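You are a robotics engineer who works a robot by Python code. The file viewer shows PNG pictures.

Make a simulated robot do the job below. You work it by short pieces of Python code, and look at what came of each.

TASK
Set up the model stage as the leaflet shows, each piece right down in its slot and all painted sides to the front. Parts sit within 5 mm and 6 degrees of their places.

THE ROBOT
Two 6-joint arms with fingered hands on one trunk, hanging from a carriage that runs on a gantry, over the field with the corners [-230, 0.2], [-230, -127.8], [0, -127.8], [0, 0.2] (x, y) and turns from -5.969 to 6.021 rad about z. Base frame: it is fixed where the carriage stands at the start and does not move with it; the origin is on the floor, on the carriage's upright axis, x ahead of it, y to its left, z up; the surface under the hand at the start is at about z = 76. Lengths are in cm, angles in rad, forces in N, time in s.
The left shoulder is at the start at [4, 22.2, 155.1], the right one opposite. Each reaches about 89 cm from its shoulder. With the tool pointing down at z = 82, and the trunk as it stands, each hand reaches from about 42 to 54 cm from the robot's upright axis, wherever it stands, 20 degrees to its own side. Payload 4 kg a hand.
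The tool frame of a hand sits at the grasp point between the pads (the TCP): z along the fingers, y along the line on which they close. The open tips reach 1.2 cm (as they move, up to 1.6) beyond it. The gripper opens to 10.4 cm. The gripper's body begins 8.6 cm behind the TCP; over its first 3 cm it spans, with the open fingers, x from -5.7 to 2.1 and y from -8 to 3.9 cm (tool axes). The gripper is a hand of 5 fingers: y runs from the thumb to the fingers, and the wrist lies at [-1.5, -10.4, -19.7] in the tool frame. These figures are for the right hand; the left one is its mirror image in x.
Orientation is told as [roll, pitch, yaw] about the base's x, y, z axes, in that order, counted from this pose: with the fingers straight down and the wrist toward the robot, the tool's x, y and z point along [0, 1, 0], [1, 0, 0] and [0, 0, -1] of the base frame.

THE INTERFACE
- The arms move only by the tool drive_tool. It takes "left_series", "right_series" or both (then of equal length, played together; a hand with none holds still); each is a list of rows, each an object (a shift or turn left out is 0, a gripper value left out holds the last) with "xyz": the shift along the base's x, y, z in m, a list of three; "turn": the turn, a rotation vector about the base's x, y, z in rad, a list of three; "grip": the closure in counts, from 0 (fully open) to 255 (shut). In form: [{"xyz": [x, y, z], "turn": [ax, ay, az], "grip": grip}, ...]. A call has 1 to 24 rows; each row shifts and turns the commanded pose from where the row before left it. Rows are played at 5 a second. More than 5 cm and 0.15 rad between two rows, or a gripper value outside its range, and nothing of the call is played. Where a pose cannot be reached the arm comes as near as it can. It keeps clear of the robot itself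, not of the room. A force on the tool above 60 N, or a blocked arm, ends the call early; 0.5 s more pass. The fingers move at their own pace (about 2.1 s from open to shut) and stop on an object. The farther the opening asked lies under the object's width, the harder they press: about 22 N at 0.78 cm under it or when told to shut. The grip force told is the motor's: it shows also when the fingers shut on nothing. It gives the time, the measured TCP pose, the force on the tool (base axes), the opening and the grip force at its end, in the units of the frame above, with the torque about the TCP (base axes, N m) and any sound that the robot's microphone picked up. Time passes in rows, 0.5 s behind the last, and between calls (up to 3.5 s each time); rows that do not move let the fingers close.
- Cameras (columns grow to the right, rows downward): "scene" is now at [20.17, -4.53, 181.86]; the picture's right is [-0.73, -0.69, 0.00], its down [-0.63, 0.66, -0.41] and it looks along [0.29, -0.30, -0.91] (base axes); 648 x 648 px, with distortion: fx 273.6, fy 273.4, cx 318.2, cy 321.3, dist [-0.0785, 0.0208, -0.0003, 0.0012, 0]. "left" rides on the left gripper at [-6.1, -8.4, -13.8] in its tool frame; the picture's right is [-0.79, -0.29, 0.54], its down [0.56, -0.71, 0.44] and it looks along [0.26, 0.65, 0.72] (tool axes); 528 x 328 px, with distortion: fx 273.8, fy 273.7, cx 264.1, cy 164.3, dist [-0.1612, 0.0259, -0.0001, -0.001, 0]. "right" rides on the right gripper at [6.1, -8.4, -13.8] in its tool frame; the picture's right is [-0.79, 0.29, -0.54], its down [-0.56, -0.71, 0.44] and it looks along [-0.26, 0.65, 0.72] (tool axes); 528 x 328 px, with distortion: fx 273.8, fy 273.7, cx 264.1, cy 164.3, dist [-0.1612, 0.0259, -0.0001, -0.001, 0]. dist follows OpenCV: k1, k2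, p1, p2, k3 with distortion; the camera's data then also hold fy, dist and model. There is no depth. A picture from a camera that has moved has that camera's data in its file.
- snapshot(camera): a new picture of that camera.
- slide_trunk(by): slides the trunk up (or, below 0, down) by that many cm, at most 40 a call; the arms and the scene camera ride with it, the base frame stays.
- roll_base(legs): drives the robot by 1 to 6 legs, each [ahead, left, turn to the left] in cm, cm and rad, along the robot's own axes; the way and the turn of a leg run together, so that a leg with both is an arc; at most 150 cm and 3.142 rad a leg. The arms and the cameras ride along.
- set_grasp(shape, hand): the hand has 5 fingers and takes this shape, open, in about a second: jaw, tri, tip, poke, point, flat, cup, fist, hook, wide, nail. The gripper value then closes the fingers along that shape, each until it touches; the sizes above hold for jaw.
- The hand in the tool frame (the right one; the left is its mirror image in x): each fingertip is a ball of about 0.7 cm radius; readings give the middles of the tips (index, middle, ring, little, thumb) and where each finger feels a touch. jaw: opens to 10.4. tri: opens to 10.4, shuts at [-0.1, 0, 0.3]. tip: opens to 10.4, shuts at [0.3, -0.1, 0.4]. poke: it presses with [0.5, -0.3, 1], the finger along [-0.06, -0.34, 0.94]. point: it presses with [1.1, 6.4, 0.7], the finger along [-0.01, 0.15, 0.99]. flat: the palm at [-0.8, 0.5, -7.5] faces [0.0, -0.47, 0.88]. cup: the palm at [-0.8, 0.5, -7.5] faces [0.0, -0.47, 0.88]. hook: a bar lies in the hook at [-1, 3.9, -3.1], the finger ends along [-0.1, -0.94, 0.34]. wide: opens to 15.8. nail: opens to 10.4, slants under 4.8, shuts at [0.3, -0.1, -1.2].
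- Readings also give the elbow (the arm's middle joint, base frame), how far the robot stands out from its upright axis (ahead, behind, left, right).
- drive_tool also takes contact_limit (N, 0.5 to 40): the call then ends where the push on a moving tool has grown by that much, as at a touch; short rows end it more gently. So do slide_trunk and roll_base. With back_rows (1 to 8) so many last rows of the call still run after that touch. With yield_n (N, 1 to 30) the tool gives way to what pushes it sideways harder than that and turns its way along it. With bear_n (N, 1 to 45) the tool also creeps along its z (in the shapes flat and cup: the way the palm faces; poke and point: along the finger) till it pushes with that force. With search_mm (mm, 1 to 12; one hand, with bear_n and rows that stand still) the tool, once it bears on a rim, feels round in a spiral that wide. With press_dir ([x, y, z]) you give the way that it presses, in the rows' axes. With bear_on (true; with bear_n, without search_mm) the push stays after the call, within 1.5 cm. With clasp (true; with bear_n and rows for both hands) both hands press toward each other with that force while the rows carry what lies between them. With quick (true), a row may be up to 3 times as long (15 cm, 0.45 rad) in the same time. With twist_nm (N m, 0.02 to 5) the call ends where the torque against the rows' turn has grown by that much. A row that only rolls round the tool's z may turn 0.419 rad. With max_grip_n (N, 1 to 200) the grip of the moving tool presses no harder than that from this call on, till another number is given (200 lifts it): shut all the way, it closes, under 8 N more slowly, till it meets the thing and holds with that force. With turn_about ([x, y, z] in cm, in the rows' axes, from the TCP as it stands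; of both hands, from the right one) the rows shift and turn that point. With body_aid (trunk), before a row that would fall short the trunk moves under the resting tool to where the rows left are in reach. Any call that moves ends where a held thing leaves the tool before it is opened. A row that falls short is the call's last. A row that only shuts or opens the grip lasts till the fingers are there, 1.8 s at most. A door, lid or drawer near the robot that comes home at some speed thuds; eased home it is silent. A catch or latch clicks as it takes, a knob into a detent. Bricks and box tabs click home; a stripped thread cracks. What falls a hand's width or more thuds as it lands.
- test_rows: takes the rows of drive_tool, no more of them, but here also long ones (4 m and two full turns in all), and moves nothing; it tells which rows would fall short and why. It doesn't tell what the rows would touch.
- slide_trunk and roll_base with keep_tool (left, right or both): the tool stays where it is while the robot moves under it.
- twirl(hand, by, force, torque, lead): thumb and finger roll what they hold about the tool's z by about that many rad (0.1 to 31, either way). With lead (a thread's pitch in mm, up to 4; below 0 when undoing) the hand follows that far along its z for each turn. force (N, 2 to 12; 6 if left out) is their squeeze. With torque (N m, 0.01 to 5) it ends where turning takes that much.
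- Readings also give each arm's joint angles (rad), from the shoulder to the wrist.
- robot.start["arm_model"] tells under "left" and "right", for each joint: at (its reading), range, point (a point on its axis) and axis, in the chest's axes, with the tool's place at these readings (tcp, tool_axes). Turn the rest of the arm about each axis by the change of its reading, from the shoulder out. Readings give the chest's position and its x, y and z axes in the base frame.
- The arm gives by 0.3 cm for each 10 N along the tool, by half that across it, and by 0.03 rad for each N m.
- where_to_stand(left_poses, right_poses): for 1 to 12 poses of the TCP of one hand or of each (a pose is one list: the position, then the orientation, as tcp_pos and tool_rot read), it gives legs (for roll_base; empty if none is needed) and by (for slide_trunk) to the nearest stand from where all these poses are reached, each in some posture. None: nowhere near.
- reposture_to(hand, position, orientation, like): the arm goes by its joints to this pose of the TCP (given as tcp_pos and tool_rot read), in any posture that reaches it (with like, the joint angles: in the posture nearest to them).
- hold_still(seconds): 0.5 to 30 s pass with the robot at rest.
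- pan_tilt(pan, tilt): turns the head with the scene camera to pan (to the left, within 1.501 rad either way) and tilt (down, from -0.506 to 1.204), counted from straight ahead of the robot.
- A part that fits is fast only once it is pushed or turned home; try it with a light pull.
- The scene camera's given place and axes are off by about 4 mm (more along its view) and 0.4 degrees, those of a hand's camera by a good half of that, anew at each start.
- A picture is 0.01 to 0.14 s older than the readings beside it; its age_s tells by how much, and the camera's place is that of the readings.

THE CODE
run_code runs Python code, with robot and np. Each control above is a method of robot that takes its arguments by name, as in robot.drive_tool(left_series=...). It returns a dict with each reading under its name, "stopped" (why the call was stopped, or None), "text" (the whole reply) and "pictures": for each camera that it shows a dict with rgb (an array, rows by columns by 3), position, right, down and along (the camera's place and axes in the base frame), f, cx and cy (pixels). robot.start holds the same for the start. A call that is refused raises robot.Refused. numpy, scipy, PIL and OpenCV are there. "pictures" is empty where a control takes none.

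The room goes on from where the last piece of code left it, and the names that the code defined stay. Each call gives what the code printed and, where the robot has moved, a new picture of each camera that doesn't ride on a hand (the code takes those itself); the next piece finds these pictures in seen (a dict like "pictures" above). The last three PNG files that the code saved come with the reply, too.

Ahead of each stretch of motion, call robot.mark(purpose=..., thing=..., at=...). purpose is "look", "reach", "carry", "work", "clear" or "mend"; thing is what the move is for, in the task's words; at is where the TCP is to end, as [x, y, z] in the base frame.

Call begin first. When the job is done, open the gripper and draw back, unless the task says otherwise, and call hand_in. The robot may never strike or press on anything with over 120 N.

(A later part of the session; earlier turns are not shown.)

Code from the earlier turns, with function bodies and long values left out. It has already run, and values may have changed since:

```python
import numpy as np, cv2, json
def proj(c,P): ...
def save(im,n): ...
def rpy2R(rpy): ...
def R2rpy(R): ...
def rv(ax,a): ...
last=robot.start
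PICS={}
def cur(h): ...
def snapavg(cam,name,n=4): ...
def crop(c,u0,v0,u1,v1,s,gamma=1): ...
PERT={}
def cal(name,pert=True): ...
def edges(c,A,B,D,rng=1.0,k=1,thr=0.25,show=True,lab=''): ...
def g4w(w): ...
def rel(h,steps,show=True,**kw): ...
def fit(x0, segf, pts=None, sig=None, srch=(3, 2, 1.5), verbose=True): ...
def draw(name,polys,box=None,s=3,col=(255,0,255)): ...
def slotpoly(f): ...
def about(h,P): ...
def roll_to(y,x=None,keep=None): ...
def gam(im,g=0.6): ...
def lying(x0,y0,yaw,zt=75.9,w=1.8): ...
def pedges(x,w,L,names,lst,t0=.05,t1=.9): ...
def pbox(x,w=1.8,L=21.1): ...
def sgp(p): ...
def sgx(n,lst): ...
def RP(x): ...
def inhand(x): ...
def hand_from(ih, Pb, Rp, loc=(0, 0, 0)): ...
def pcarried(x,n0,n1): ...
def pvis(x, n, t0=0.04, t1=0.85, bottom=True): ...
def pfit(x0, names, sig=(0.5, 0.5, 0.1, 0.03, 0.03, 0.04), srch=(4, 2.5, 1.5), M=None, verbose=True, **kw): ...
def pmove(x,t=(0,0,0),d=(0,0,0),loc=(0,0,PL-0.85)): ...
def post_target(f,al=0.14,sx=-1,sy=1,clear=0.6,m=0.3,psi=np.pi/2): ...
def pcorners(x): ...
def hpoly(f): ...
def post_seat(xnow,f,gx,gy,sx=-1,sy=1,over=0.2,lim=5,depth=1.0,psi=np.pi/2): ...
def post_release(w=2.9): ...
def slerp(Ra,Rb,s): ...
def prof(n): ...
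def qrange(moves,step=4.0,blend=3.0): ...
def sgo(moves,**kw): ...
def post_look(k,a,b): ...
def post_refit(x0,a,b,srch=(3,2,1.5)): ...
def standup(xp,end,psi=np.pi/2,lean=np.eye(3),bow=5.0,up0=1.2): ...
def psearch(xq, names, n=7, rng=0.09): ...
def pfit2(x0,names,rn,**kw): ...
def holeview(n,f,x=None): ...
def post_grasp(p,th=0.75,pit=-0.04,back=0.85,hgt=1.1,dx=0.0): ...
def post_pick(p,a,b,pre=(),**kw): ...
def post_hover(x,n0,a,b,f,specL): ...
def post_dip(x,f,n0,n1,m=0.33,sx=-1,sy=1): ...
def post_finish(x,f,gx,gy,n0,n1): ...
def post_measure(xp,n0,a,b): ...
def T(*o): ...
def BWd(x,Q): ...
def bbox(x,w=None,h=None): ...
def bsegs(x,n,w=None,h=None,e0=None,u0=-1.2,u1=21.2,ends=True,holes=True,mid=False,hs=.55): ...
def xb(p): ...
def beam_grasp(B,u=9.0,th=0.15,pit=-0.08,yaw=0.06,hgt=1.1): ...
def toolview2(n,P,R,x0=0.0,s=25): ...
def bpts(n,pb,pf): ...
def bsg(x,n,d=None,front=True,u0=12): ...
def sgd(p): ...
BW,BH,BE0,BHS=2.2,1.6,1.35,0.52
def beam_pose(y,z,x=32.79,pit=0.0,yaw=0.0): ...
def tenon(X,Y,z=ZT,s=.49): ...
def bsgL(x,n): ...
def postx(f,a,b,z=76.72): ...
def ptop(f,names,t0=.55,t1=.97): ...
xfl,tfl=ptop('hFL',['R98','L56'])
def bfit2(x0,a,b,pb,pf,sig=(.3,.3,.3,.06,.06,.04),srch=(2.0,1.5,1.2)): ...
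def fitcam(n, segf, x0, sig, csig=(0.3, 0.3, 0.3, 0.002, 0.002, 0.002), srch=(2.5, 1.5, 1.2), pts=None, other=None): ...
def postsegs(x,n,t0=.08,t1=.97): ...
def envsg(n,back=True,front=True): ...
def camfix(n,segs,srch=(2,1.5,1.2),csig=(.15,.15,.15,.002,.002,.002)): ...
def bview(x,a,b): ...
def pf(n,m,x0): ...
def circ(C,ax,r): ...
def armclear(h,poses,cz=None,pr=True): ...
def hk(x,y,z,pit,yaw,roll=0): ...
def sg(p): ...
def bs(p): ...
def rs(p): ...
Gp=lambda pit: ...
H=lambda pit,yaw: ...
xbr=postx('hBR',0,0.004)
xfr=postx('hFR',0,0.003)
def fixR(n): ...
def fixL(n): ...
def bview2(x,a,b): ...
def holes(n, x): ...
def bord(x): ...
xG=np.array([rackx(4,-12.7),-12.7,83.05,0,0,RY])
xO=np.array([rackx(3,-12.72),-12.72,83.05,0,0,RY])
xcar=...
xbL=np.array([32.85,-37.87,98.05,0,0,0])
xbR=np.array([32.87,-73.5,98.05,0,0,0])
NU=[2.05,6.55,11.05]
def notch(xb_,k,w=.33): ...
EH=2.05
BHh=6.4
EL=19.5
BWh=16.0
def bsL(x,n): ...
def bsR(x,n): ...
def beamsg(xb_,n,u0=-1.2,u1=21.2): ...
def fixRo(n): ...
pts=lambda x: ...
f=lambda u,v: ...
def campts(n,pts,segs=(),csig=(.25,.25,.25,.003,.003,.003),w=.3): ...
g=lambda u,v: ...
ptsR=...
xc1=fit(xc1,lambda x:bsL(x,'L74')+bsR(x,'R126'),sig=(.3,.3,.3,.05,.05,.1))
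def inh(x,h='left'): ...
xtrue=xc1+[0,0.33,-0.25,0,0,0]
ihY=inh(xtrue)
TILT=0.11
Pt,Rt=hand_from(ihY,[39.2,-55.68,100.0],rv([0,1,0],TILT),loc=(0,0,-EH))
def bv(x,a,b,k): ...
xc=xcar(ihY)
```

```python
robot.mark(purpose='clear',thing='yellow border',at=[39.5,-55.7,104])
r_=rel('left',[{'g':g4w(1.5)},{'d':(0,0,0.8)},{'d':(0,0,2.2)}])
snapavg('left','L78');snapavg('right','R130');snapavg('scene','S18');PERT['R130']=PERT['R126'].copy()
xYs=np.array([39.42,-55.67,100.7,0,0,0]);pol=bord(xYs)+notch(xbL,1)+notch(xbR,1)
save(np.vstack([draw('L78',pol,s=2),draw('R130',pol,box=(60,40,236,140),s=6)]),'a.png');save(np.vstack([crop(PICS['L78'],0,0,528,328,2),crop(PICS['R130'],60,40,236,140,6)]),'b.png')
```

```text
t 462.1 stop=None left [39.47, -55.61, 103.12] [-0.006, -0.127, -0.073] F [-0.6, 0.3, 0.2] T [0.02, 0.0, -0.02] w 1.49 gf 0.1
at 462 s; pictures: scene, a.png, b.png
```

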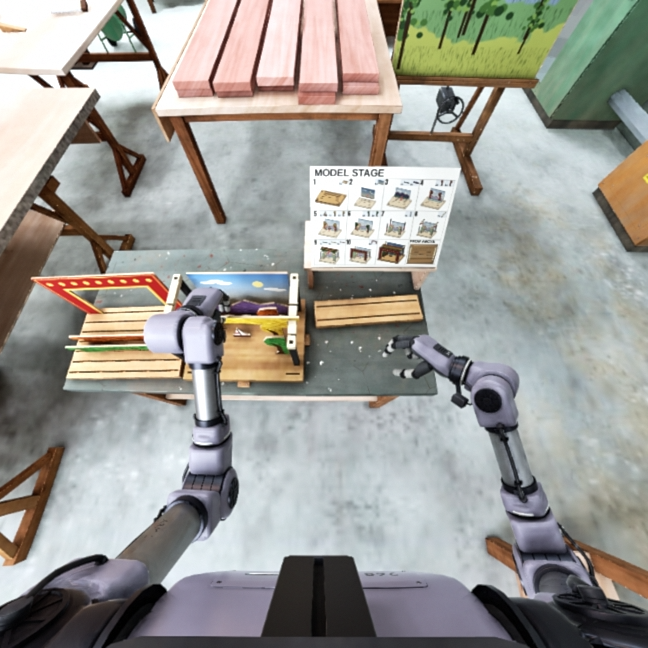

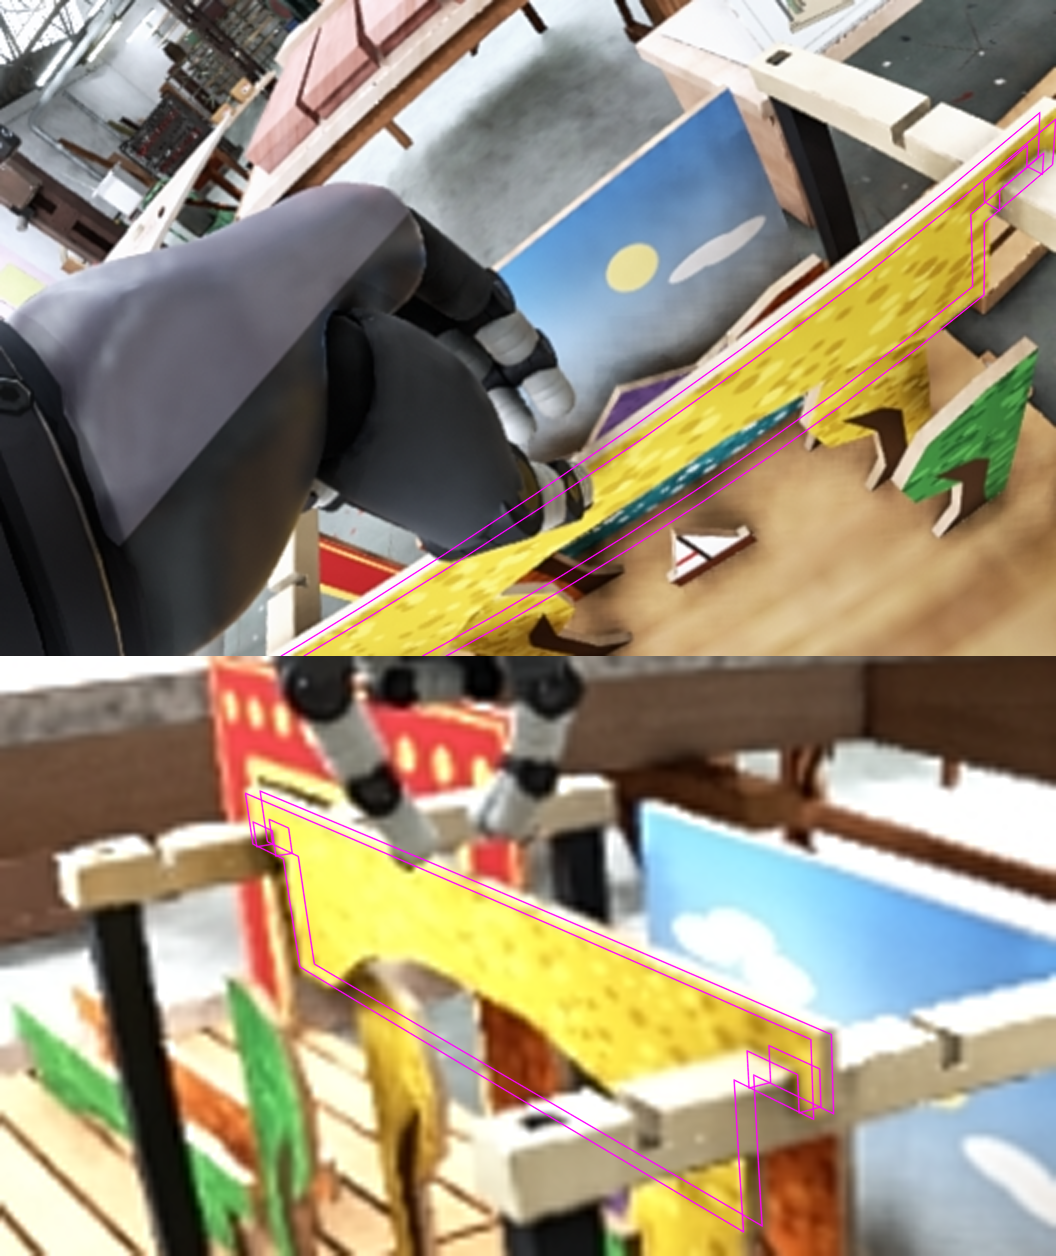

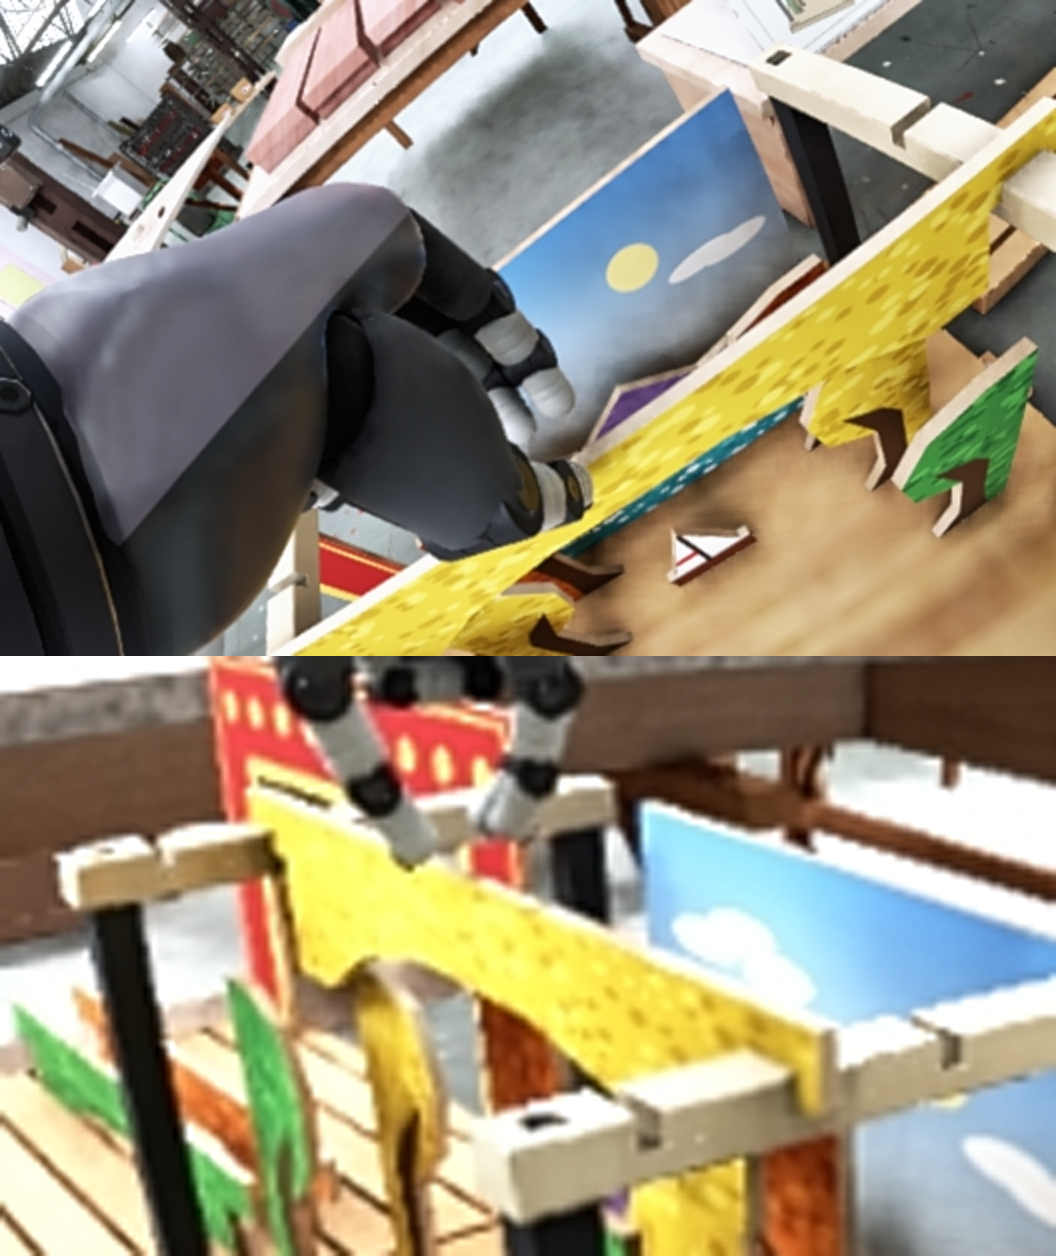

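```python
robot.mark(purpose='reach',thing='green border',at=[36.9,-12.7,82.3])
roll_to(-62.2,-13.1)
snapavg('scene','S19')
RLg=rpy2R([0,-0.165,-0.063]);Pg=np.array([xG[0]-0.02,-12.6,82.33])
r_=sgo({'left':[([38.5,-22,101],RLg),(Pg+[0,0,6],RLg),(Pg+[0,0,2.5],RLg)]},step=4.0)
snapavg('left','L79');snapavg('scene','S20')
save(draw('L79',bord(xG)+bord(xO),s=2),'a.png');save(np.hstack([crop(PICS['S20'],220,260,370,360,7)]),'b.png')
P,R=cur('left');print((np.array(last['left_fingertips'])@R.T+P).round(2)[[0,1,4]])
```

```text
roll t 463.9 None [-13.07, -62.24, 141.15] [1.0, 0.0038, 0.0] L [39.49, -37.08, 103.07] R [26.48, -80.34, 102.8]
left 11 min [-0.03  0.01  0.    1.32  0.07 -1.36 -0.35] max [ 0.14  0.6   0.    1.99  0.81 -0.61  0.11] err 0.01
 check left n 11 min margin 0.41 max err 0.01 max dq 0.15 q_end [ 0.04  0.55  0.    1.32  0.81 -0.61 -0.35]
t 466.5 stopped=None base [-13.23, -62.06, 0.004] chest [-13.07, -62.22, 141.15]
 left pos [36.95, -12.61, 84.89] rot [-0.003, -0.167, -0.065] F [0.1, -0.1, -0.5] T [0.0, 0.0, 0.01] w 1.49 gf 0.1
 right pos [26.47, -80.33, 102.8] rot [0.599, -0.302, 0.447] F [-0.5, 0.2, -0.1] T [0.0, -0.01, 0.04] w 3.49 gf 0.2
  left joints allow a turn about the tool's z of: [1.047, -2.618]
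  err left [ 0.06 -0.01  0.06] [-0.003 -0.002 -0.002] fk [ 0.12 -0.03 -0.  ]
[[ 38.38 -13.4   84.76]
 [ 38.48 -11.7   84.74]
 [ 35.37 -12.46  84.36]]
at 467 s; pictures: scene, a.png, b.png
```

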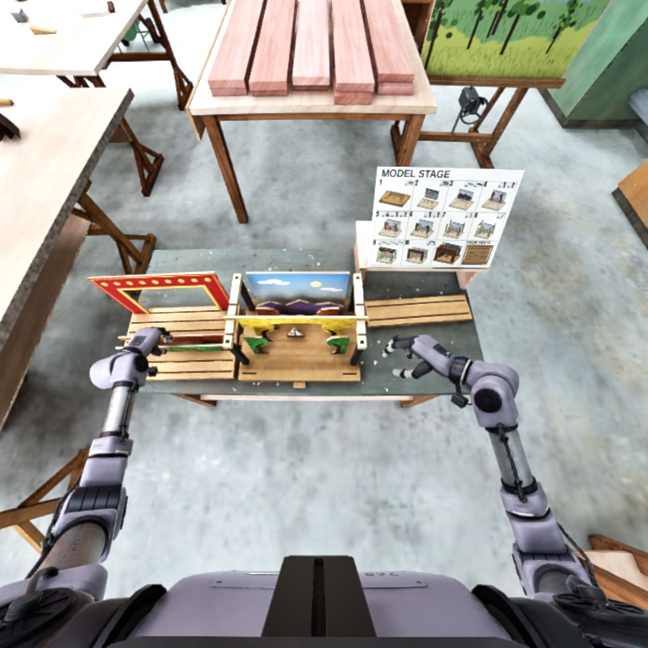

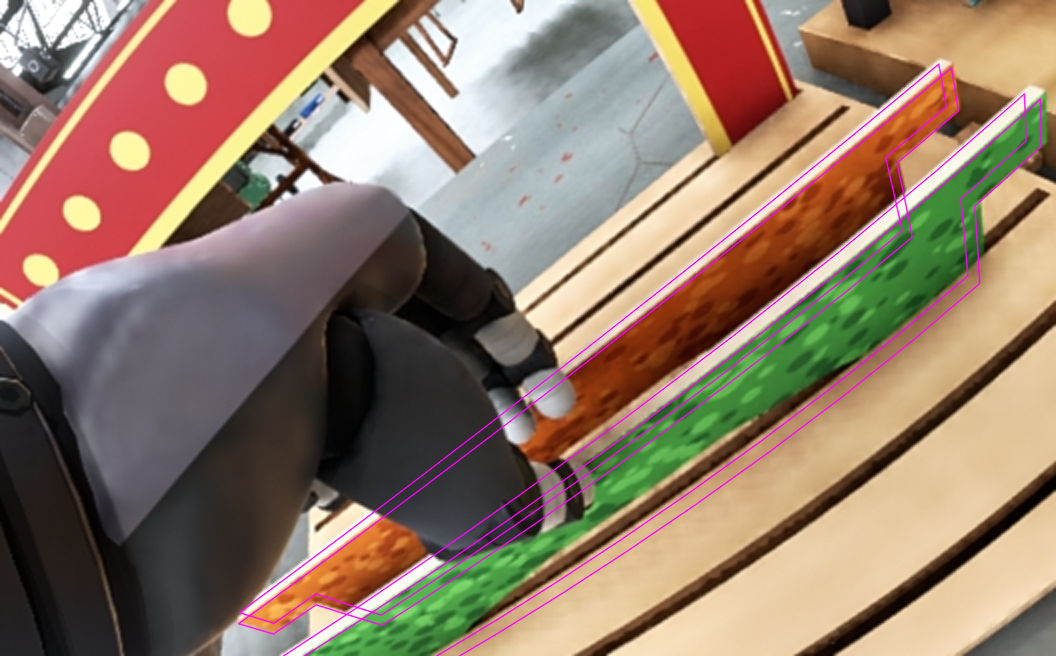

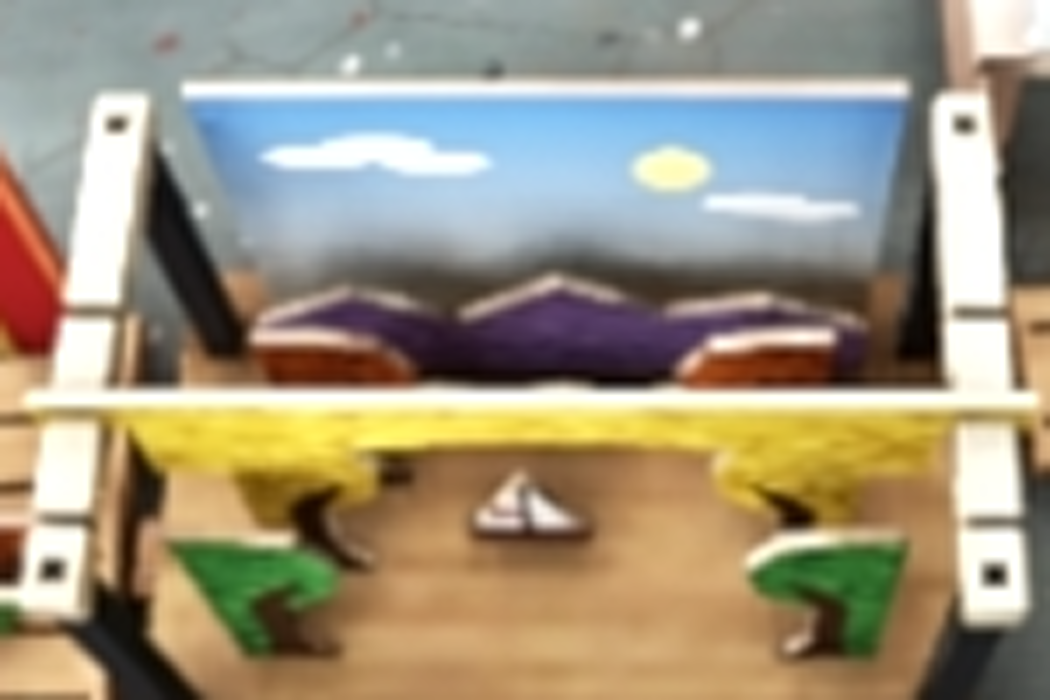

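```python
def centring(n,X):
    c=cal(n);o=[]
    for s,Y in((1,-55.67+19.5),(-1,-55.67-19.5)):
        e=edges(c,[X-.1,Y,100.7],[X+.1,Y,100.7],[0,1,0],1.2,thr=.3,lab='end')
    for Y in(-37.87,-73.5):
        edges(c,[46,Y,99.65],[51,Y,99.65],[0,1,0],1.8,thr=.3,lab='beam')
centring('S20',39.42)
r_=rel('left',[{'d':(0,-0.08,-0.9)},{'d':(0,0,-0.85)},{'d':(0,0,-0.8)}],contact_limit=4)
if not r_['stopped']:
    r_=rel('left',[{'g':255},{}]);snapavg('left','L80')
    robot.mark(purpose='carry',thing='green border into the front notches',at=[34.9,-55.7,100.2])
    r_=rel('left',[{'d':(0,0,0.4)},{'d':(0,0,0.8)},{'d':(0,0,1.0)},{'d':(0,0,1.0)}],contact_limit=8)
    snapavg('left','L81')
    st=PICS['L80']['state'];P0=np.array(st['left_tcp_pos']);R0_=rpy2R(st['left_tool_rot'])
    ihG=(R0_.T@(xG[:3]+[0.05,0,0]-P0),R0_.T@RP(xG));xc=xcar(ihG)
    save(np.vstack([draw('L80',bord(xG+[0.05,0,0,0,0,0]),s=2),draw('L81',bord(xc),s=2)]),'a.png')
```

```text
end [ 39.4 -36.2 100.7] -0.48 (1) 235,225,185>244,235,192 | 0.12 (3) 247,227,181>235,201,154
end [ 39.4 -75.2 100.7] -0.29 (4) 224,191,144>241,224,179
beam [ 48.5 -37.9  99.6] -1.71 (6) 81,75,65>121,112,96 | -1.08 (10) 170,159,138>244,240,226 | 1.27 (9) 241,240,235>170,165,157
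beam [ 48.5 -73.5  99.6] -1.26 (16) 106,103,93>234,232,227 | 1.35 (14) 213,208,196>92,88,79
t 467.9 stop=None left [36.9, -12.74, 82.35] [-0.002, -0.167, -0.065] F [-0.1, -0.1, 0.8] T [0.04, -0.02, 0.0] w 1.49 gf 0.0
    left_touch [None, [1.12, 3.65, -0.54], None, None, None]
t 469.4 stop=None left [36.88, -12.71, 82.33] [-0.002, -0.166, -0.065] F [-1.0, -0.8, 0.3] T [0.01, 0.02, -0.02] w 0.32 gf 21.5
    left_mean force [-0.38, -0.38, 0.43]
    left_touch [[-0.67, 0.46, 0.22], [0.99, 0.2, 0.33], None, None, [0.05, -0.3, 0.28]]
    right_mean force [0.04, -0.08, 0.22]
t 471.1 stop=None left [36.94, -12.6, 85.44] [-0.002, -0.166, -0.065] F [0.3, 0.3, -0.7] T [0.0, 0.0, -0.04] w 0.26 gf 22.0
    left_touch [[-0.72, 0.46, 0.29], [1.0, 0.25, 0.3], None, None, [0.02, -0.24, 0.21]]
at 471 s; pictures: scene, a.png
```

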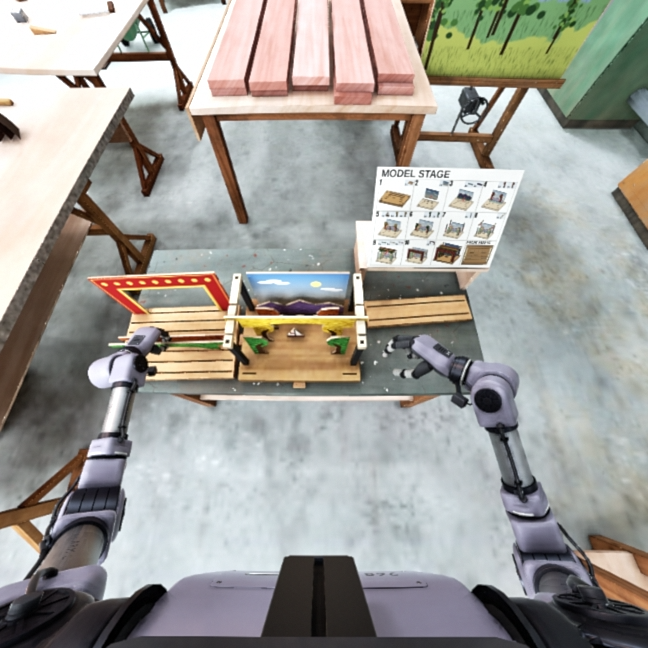

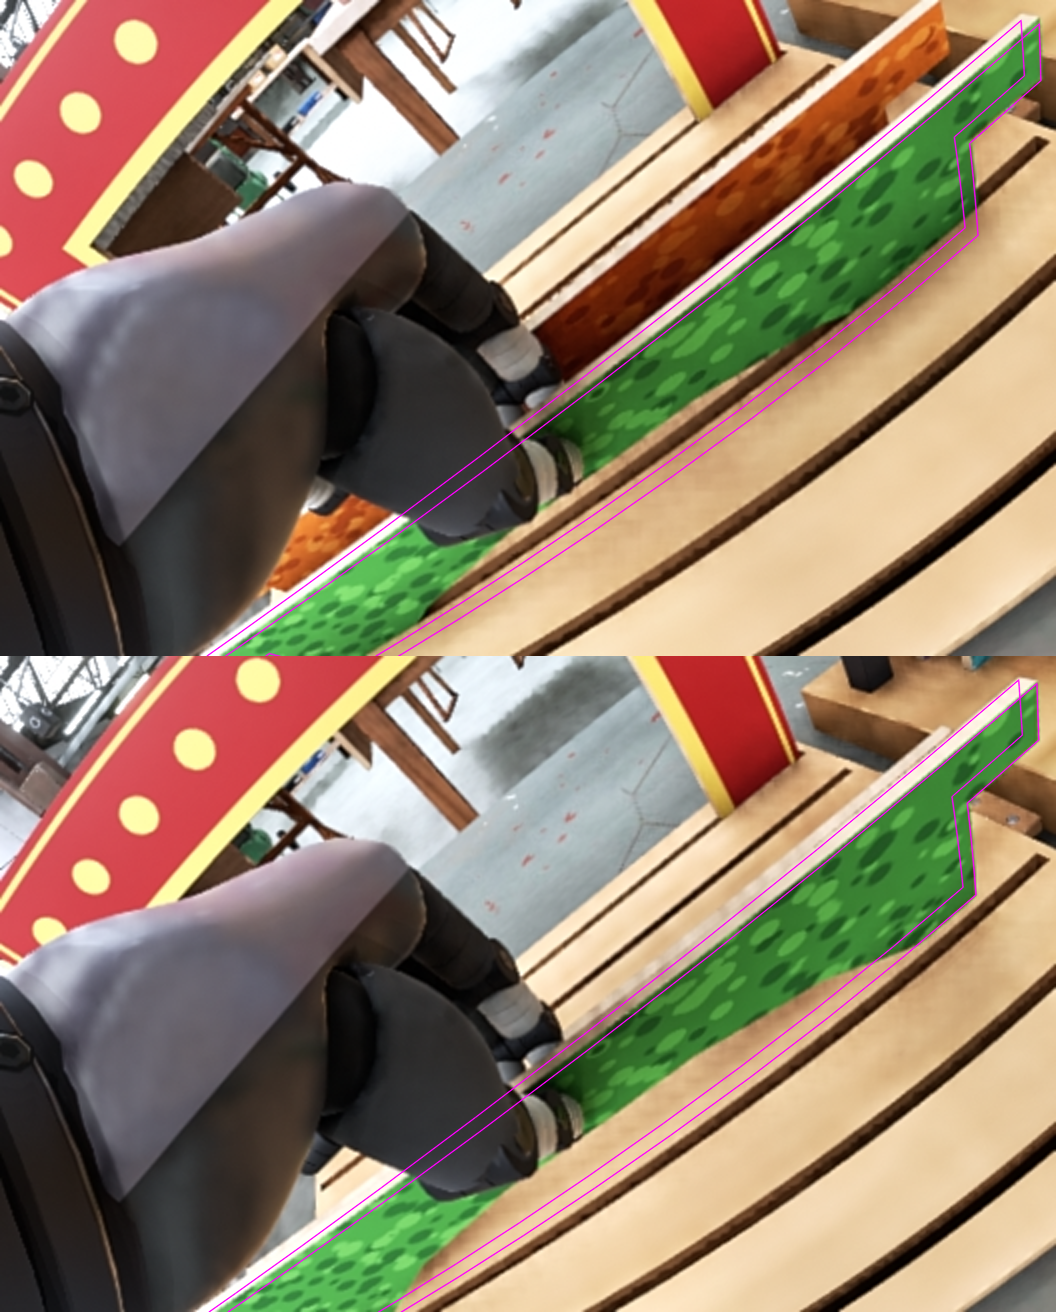

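```python
RLp_=rpy2R([0,-0.166,-0.1])
w=[([37.5,-13.4,98],RLg),([37.5,-16,105.5],RLp_),([36,-24,107.6],RLp_),([34.9,-37,107.2],RLp_)]
r_=sgo({'left':w},step=4.0)
roll_to(-81.1,-13.1)
snapavg('left','L82');snapavg('right','R131');PERT['R131']=PERT['R126'].copy()
def fixR2(n):
    # beam holes and corners found again by matching small patches of R126
    ref=PICS['R126']['rgb'].astype(np.float32);im=PICS[n]['rgb'].astype(np.float32);pts=[]
    for P,uv in ptsR:
        u,v=np.round(uv).astype(int);T_=ref[v-4:v+5,u-5:u+6];pr=np.round(proj(cal(n),P)).astype(int);W=im[pr[1]-8:pr[1]+9,pr[0]-9:pr[0]+10]
        Tu=cv2.resize(T_,None,fx=5,fy=5,interpolation=cv2.INTER_CUBIC);Wu=cv2.resize(W,None,fx=5,fy=5,interpolation=cv2.INTER_CUBIC)
        m=cv2.matchTemplate(Wu,Tu,cv2.TM_CCOEFF_NORMED);_,mx,_,loc=cv2.minMaxLoc(m)
        if mx>.8:pts.append((P,np.array(uv)-[u,v]+pr+np.array(loc)/5-4))
    campts(n,pts,postsegs(xfr,n,.1,.88)+postsegs(xfl,n,.1,.88)+postsegs(xbr,n,.2,.88)+[(n,*np.array(slotpoly('pR'))[[0,3]]),(n,*np.array(slotpoly('pR'))[[1,2]])])
fixR2('R131')
xc=xcar(ihG);print(xc.round(3))
xc1=fit(xc,lambda x:bsL(x,'L82')+bsR(x,'R131'),sig=(.3,.3,.3,.05,.05,.1),srch=(5,3,2,1.5))
pol=bord(xc1)+notch(xbL,0)+notch(xbR,0)+bbox(xbR)[:6]+bbox(xbL)[:6]
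save(np.vstack([draw('L82',pol,s=2),draw('R131',pol,box=(50,20,226,140),s=6)]),'a.png')
```

```text
left 13 min [-0.07 -0.03  0.    1.39  0.05 -1.49 -0.28] max [ 0.07  0.86  0.    2.23  0.79 -0.64  0.27] err 0.01
 check left n 13 min margin 0.28 max err 0.01 max dq 0.21 q_end [ 0.07 -0.03  0.    2.23  0.05 -1.49 -0.1 ]
t 474.2 stopped=None base [-13.23, -62.06, 0.004] chest [-13.08, -62.22, 141.15]
 left pos [35.03, -37.15, 107.26] rot [0.0, -0.169, -0.096] F [0.5, -0.8, -0.3] T [0.01, 0.04, -0.03] w 0.31 gf 21.8
 right pos [26.46, -80.33, 102.8] rot [0.599, -0.302, 0.447] F [0.0, -0.7, 0.2] T [0.0, 0.03, 0.01] w 3.49 gf 0.2
  left_touch: [[-0.68, 0.49, 0.31], [1.01, 0.27, 0.3], None, None, [0.12, -0.28, 0.26]]
  left joints allow a turn about the tool's z of: [1.571, -0.175]
  err left [ 0.13 -0.15  0.06] [-0.    -0.003  0.004] fk [ 0.03 -0.08 -0.06]
roll t 476.0 None [-13.13, -81.19, 141.1] [1.0, 0.0018, 0.0] L [35.08, -56.12, 107.12] R [26.56, -99.37, 102.79]
R131 [ 0.136  0.244  0.279 -0.001  0.003  0.001] [[0.0, 0.3], [-0.4, 0.4], [0.2, -0.1], [-1.0, 0.5], [-0.0, -0.3]] ['-0.04', '-0.01', '-0.15', '-0.02', '0.12', '0.19', '-0.26', '-0.11', '0.11', '0.06', '-0.08', '0.12', '0.48', '0.28']
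[ 3.5162e+01 -5.6114e+01  1.0784e+02  2.0000e-03 -3.0000e-03  2.0000e-03]
fit [ 3.52240e+01 -5.62330e+01  1.07672e+02 -1.10000e-02  2.50000e-02
 -3.00000e-03] 
 sd [0.025 0.023 0.026 0.002 0.003 0.001]
  res ['L82:6 0.60/0.75', 'L82:11 0.11/0.98', 'L82:5 -0.11/0.75', 'L82:0 0.00/0.00', 'L82:6 -0.15/0.31', 'L82:11 0.25/0.55', 'R131:6 -0.06/0.60', 'R131:1 -0.24/0.00', 'R131:1 -0.28/0.00', 'R131:2 0.39/0.08', 'R131:3 0.08/0.13', 'R131:1 0.05/0.00', 'R131:2 0.07/0.10', 'R131:1 0.96/0.00']
at 476 s; pictures: scene, a.png
```

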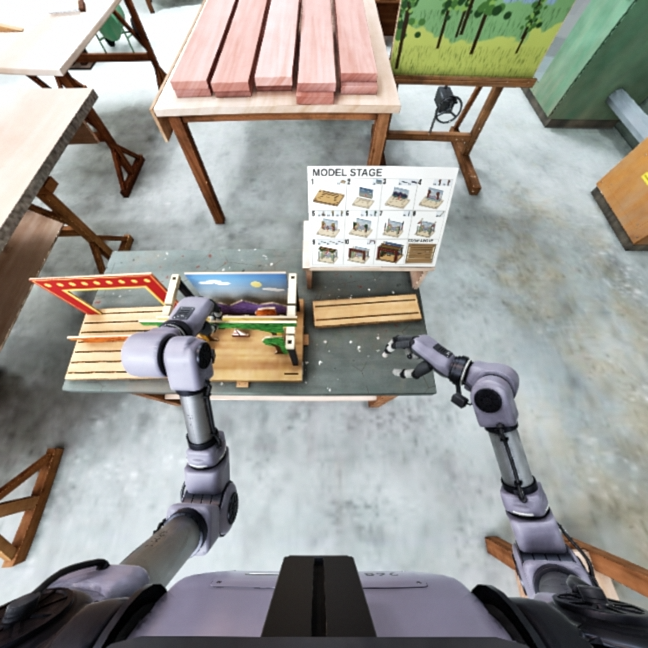

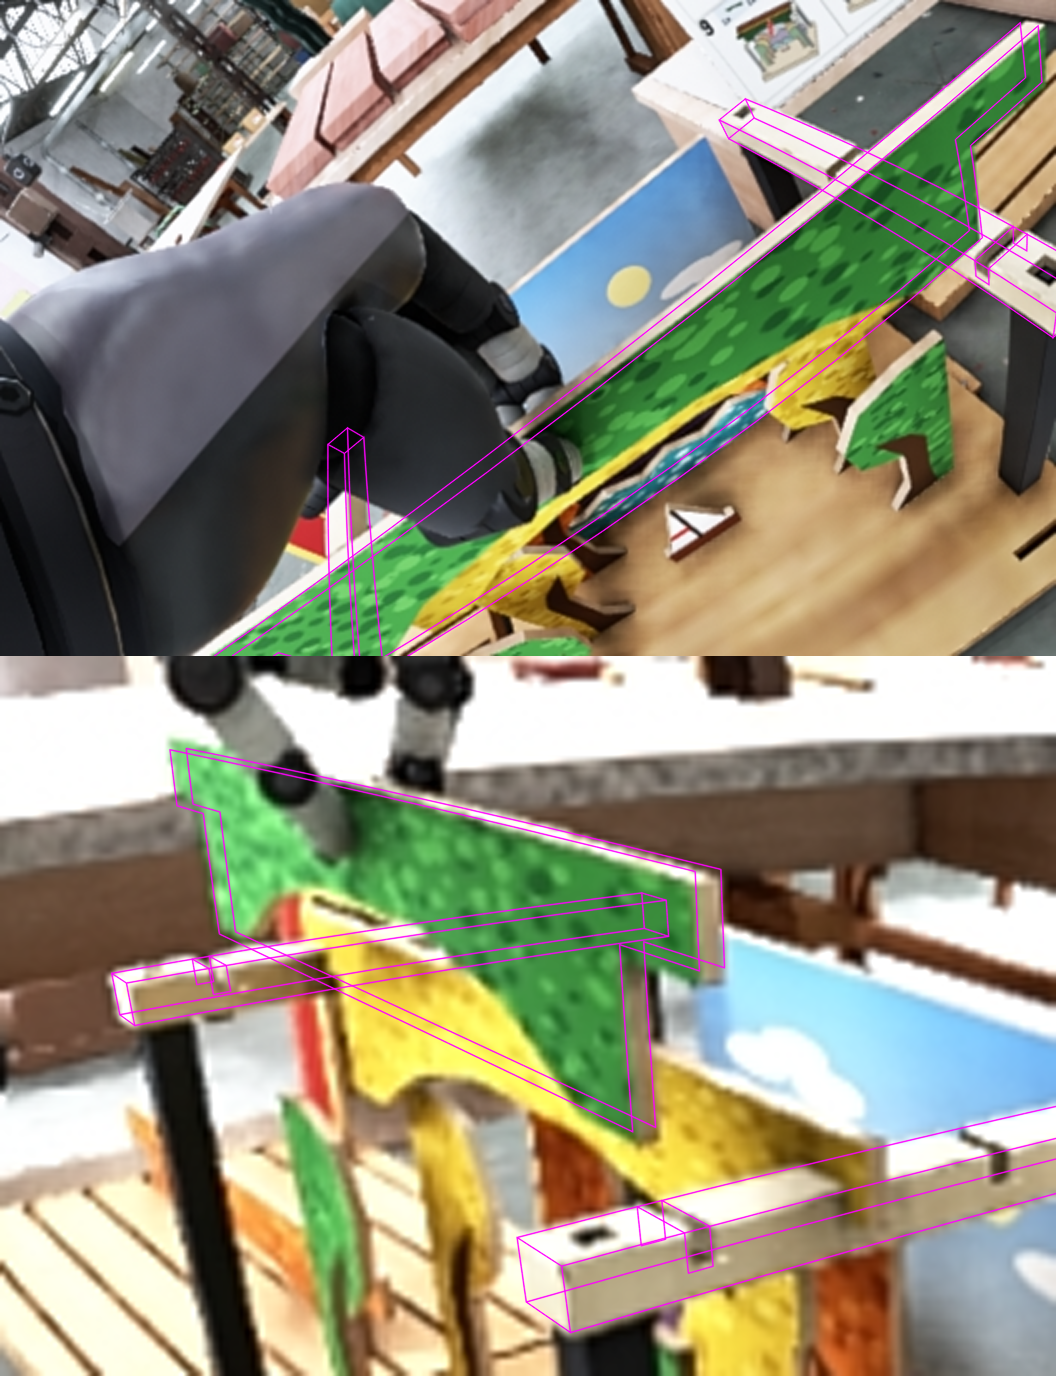

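```python
g2=lambda u,v:(50+u/6-.42,20+(v-656)/6-.42)
pts=lambda x:[('L82',BWd(x,[[-.3,-BWh,-EH]])[0],(973/2,153/2)),('R131',BWd(x,[[-.3,-EL,-EH]])[0],g2(698,987)),('R131',BWd(x,[[-.3,EL,0]])[0],g2(168,740)),('R131',BWd(x,[[-.3,-BWh,-BHh]])[0],g2(635,1143))]
xc1=fit(xc,None,pts=pts,sig=(.2,.2,.2,.05,.02,.1))
xc1=fit(xc1,lambda x:bsL(x,'L82')[:1]+bsL(x,'L82')[2:]+bsR(x,'R131'),sig=(.2,.15,.2,.02,.03,.05),srch=(2,1.5,1.2))
pol=bord(xc1)+notch(xbL,0)+notch(xbR,0)
save(np.vstack([draw('L82',pol,s=2),draw('R131',pol,box=(50,20,226,140),s=6)]),'a.png')
```

```text
pts [ 3.51360e+01 -5.62700e+01  1.07696e+02  9.00000e-03 -6.00000e-03
 -7.00000e-03] [[-0.3, -0.2], [-0.3, 0.2], [-0.0, -0.2], [-0.3, -0.2]]
fit [ 3.50460e+01 -5.63260e+01  1.07633e+02  6.00000e-03 -2.70000e-02
 -3.00000e-03] 
 sd [0.033 0.021 0.03  0.002 0.005 0.002]
  res ['L82:0 0.00/0.00', 'L82:5 0.04/0.09', 'L82:3 0.16/0.51', 'L82:5 0.10/0.25', 'L82:11 0.01/0.18', 'R131:6 -0.06/0.09', 'R131:1 -0.23/0.00', 'R131:1 0.35/0.00', 'R131:2 0.03/0.34', 'R131:3 -0.23/0.15', 'R131:1 0.52/0.00', 'R131:2 -0.18/0.11', 'R131:1 -0.31/0.00']
at 476 s; pictures: a.png
```

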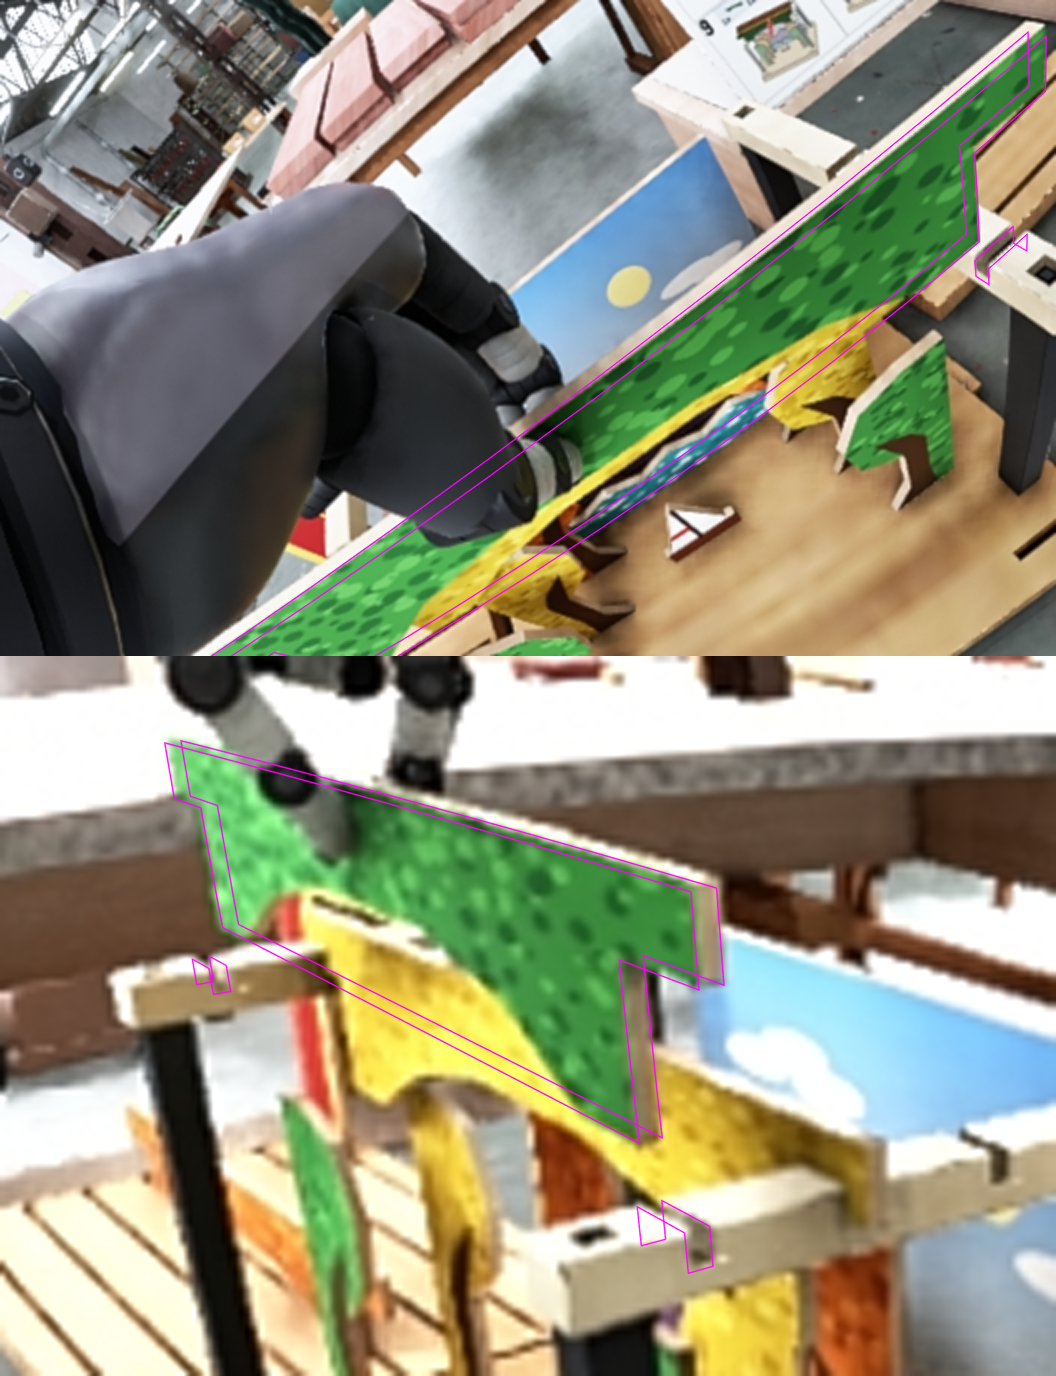

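```python
xtrue=np.array([35.12,-56.15,107.68,0.007,-0.008,-0.004]);ihG=inh(xtrue)
Pt,Rt=hand_from(ihG,[34.62,-55.64,99.95],rv([0,1,0],TILT),loc=(0,0,-EH));print(Pt.round(2),np.round(R2rpy(Rt),3))
P,R=cur('left')
r_=sgo({'left':[(np.array([Pt[0],Pt[1],105.6]),slerp(R,Rt,.3)),(Pt,Rt)]},step=1.3,blend=0.8,contact_limit=4)
snapavg('left','L83');snapavg('right','R132');PERT['R132']=PERT['R131'].copy()
xc=xcar(ihG);print(xc.round(3));bv(xc,'L83','R132',0)
```

```text
[ 34.74 -55.61 101.44] [-0.018 -0.052 -0.094]
left 6 min [ 0.05 -0.03  0.    2.09  0.05 -1.48 -0.09] max [ 0.07 -0.    0.    2.21  0.07 -1.45 -0.07] err 0.01
 check left n 6 min margin 0.30 max err 0.01 max dq 0.03 q_end [ 0.05 -0.    0.    2.09  0.07 -1.45 -0.07]
t 478.8 stopped=None base [-13.3, -81.18, 0.0] chest [-13.13, -81.22, 141.1]
 left pos [34.61, -55.58, 101.29] rot [-0.02, -0.048, -0.095] F [-0.7, -0.3, 0.1] T [0.02, -0.01, 0.0] w 0.31 gf 22.4
 right pos [26.56, -99.39, 102.79] rot [0.599, -0.301, 0.444] F [-0.2, 0.5, -0.2] T [0.0, 0.03, 0.01] w 3.49 gf 0.0
  left_touch: [[-0.7, 0.41, 0.3], [1.05, 0.23, 0.35], None, None, [0.13, -0.33, 0.26]]
  left joints allow a turn about the tool's z of: [1.571, -0.349]
  err left [-0.13  0.03 -0.15] [-0.001  0.004 -0.001] fk [-0.22 -0.01 -0.16]
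[ 3.47180e+01 -5.56050e+01  1.01841e+02 -1.00000e-03  1.14000e-01
 -2.00000e-03]
at 479 s; pictures: scene, a.png
```

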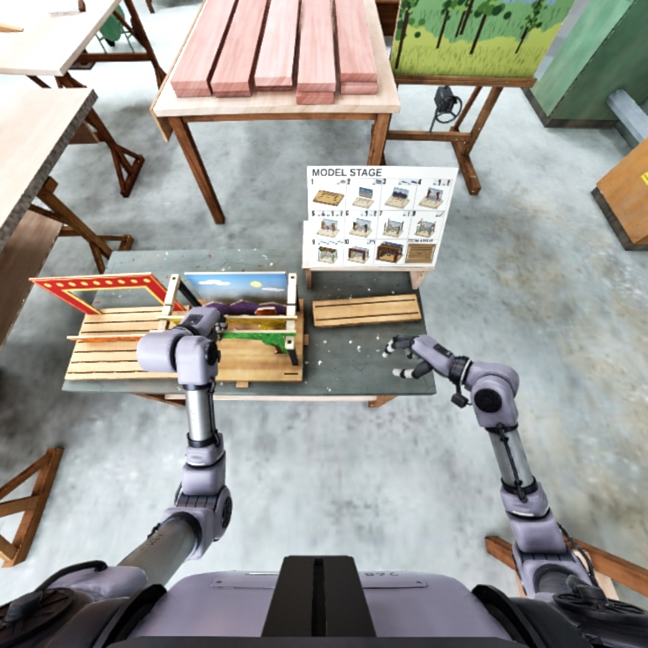

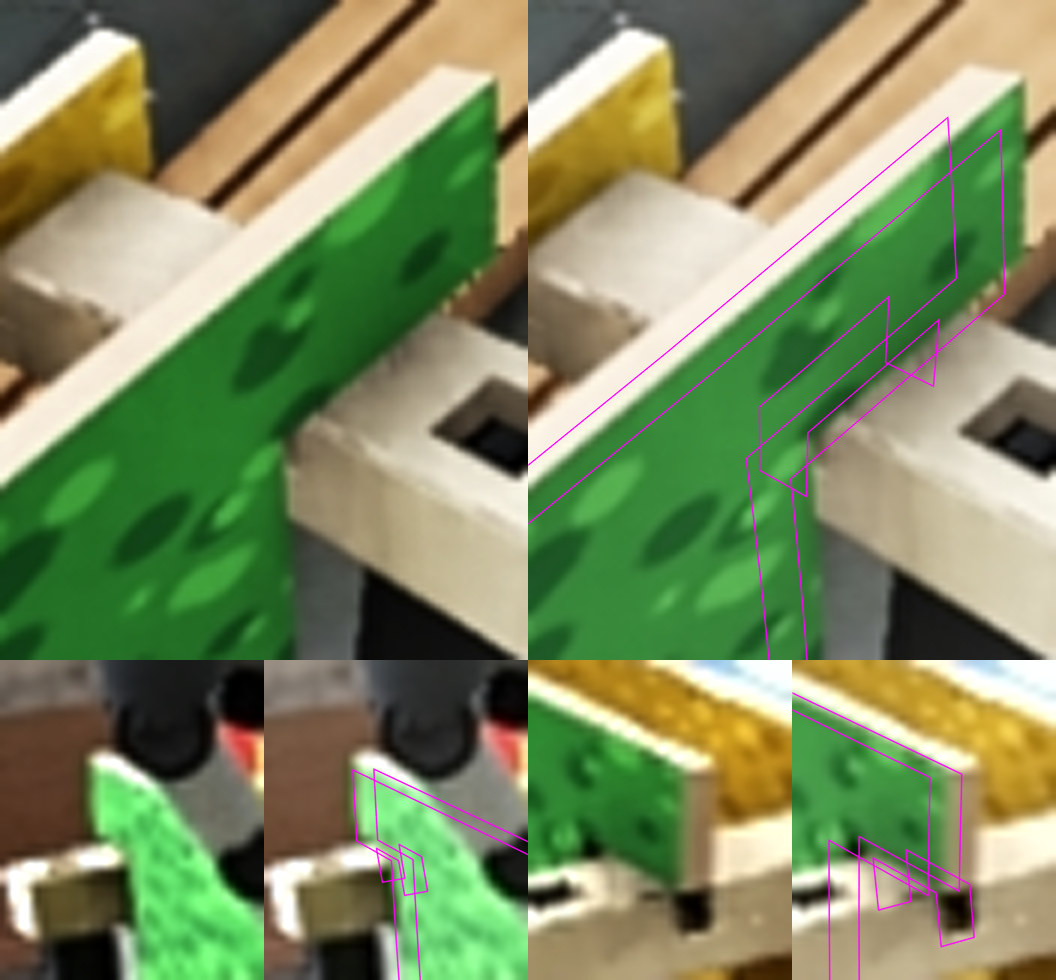

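```python
r_=rel('left',[{'d':(0,0,-0.04)},{},{}]+[{'d':(0.17,0,0)}]*6+[{},{}],bear_n=2,press_dir=[0,0,-1])
snapavg('left','L84');snapavg('right','R133');PERT['R133']=PERT['R131'].copy()
xc=xcar(ihG);print(xc.round(3));bv(xc,'L84','R133',0)
```

```text
t 481.3 stop=None left [35.56, -55.72, 100.87] [-0.02, -0.046, -0.095] F [-3.3, -0.4, 0.7] T [-0.01, 0.01, -0.02] w 0.34 gf 21.9
    left_mean force [-3.35, -0.26, 1.04]
    left_touch [[-0.67, 0.34, 0.18], [1.0, 0.16, 0.14], None, None, [0.09, -0.34, 0.28]]
    right_mean force [-0.13, 0.48, -0.16]
[ 3.56690e+01 -5.57450e+01  1.01421e+02 -1.00000e-03  1.16000e-01
 -2.00000e-03]
at 481 s; pictures: scene, a.png
```

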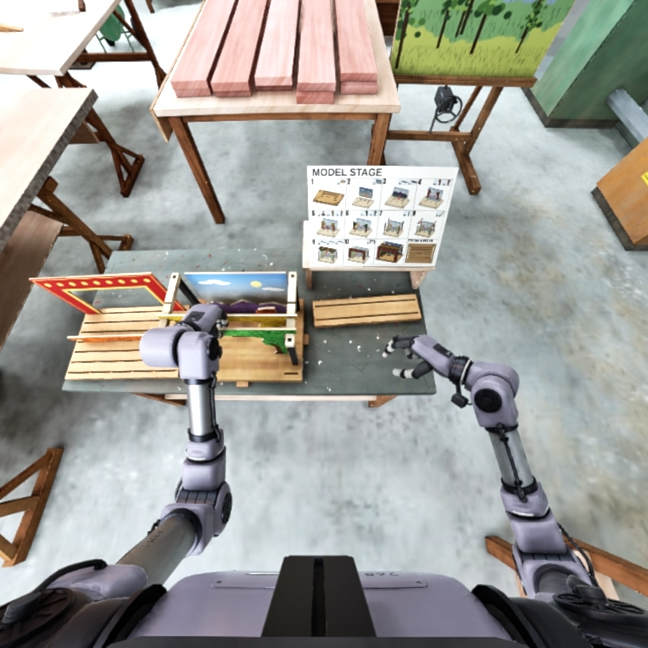

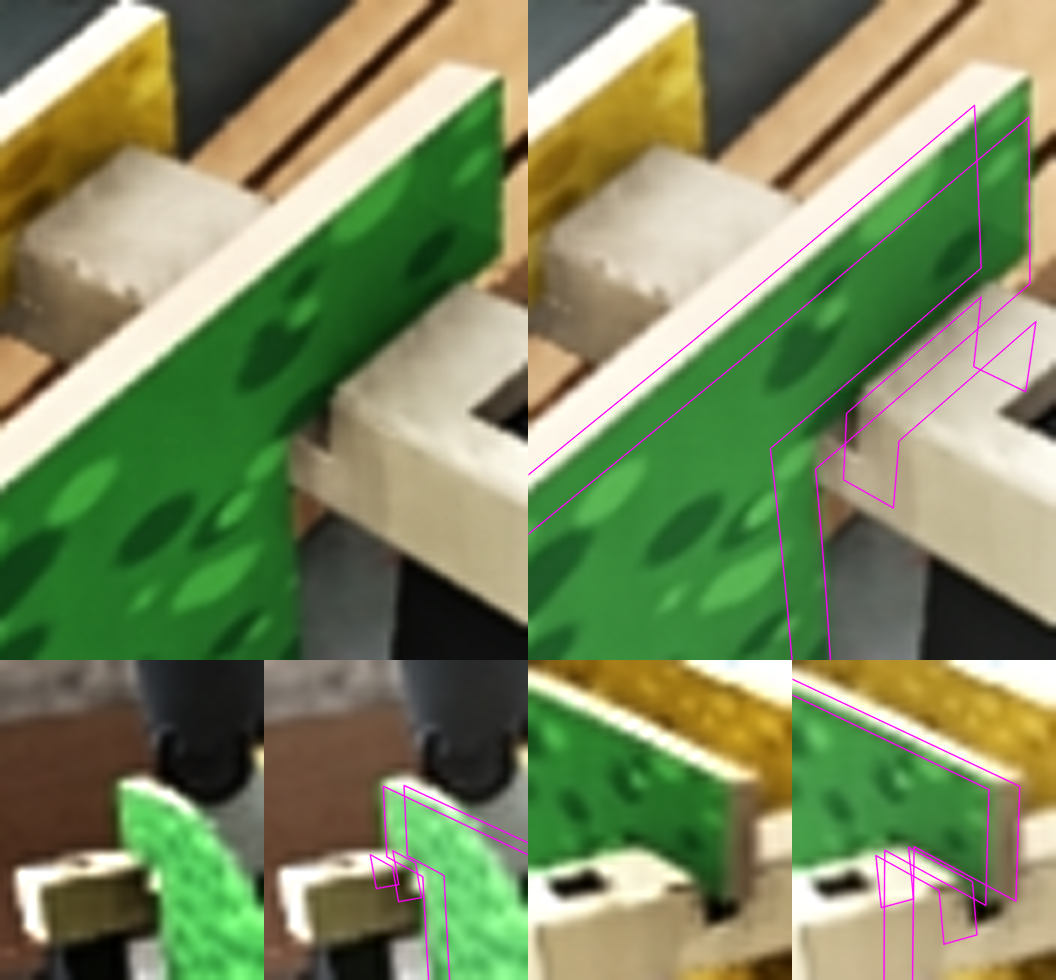

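```python
r_=rel('left',[{'d':(-0.12,0.04,0)}]*3+[{},{}]+[{'d':(-0.07,0,0),'t':(0.004,-0.027,0)}]*4+[{},{},{}],bear_n=3,press_dir=[0,0,-1],turn_about=about('left',[35.4,-55.67,99.6]))
snapavg('left','L85');snapavg('right','R134');PERT['R134']=PERT['R131'].copy()
xc=xcar(ihG);print(xc.round(3));bv(xc,'L85','R134',0)
```

```text
t 483.9 stop=None left [34.91, -55.55, 100.23] [0.01, -0.159, -0.097] F [0.0, 0.1, 2.1] T [-0.02, 0.05, 0.02] w 0.34 gf 21.8
    left_mean force [0.2, 0.02, 2.95]
    left_touch [[-0.66, 0.28, 0.31], [1.07, 0.16, 0.11], None, None, [0.06, -0.35, 0.32]]
    right_mean force [0.09, -0.03, -0.06]
[ 3.49550e+01 -5.55860e+01  1.00789e+02  1.80000e-02  1.00000e-03
  1.00000e-03]
at 484 s; pictures: scene, a.png
```

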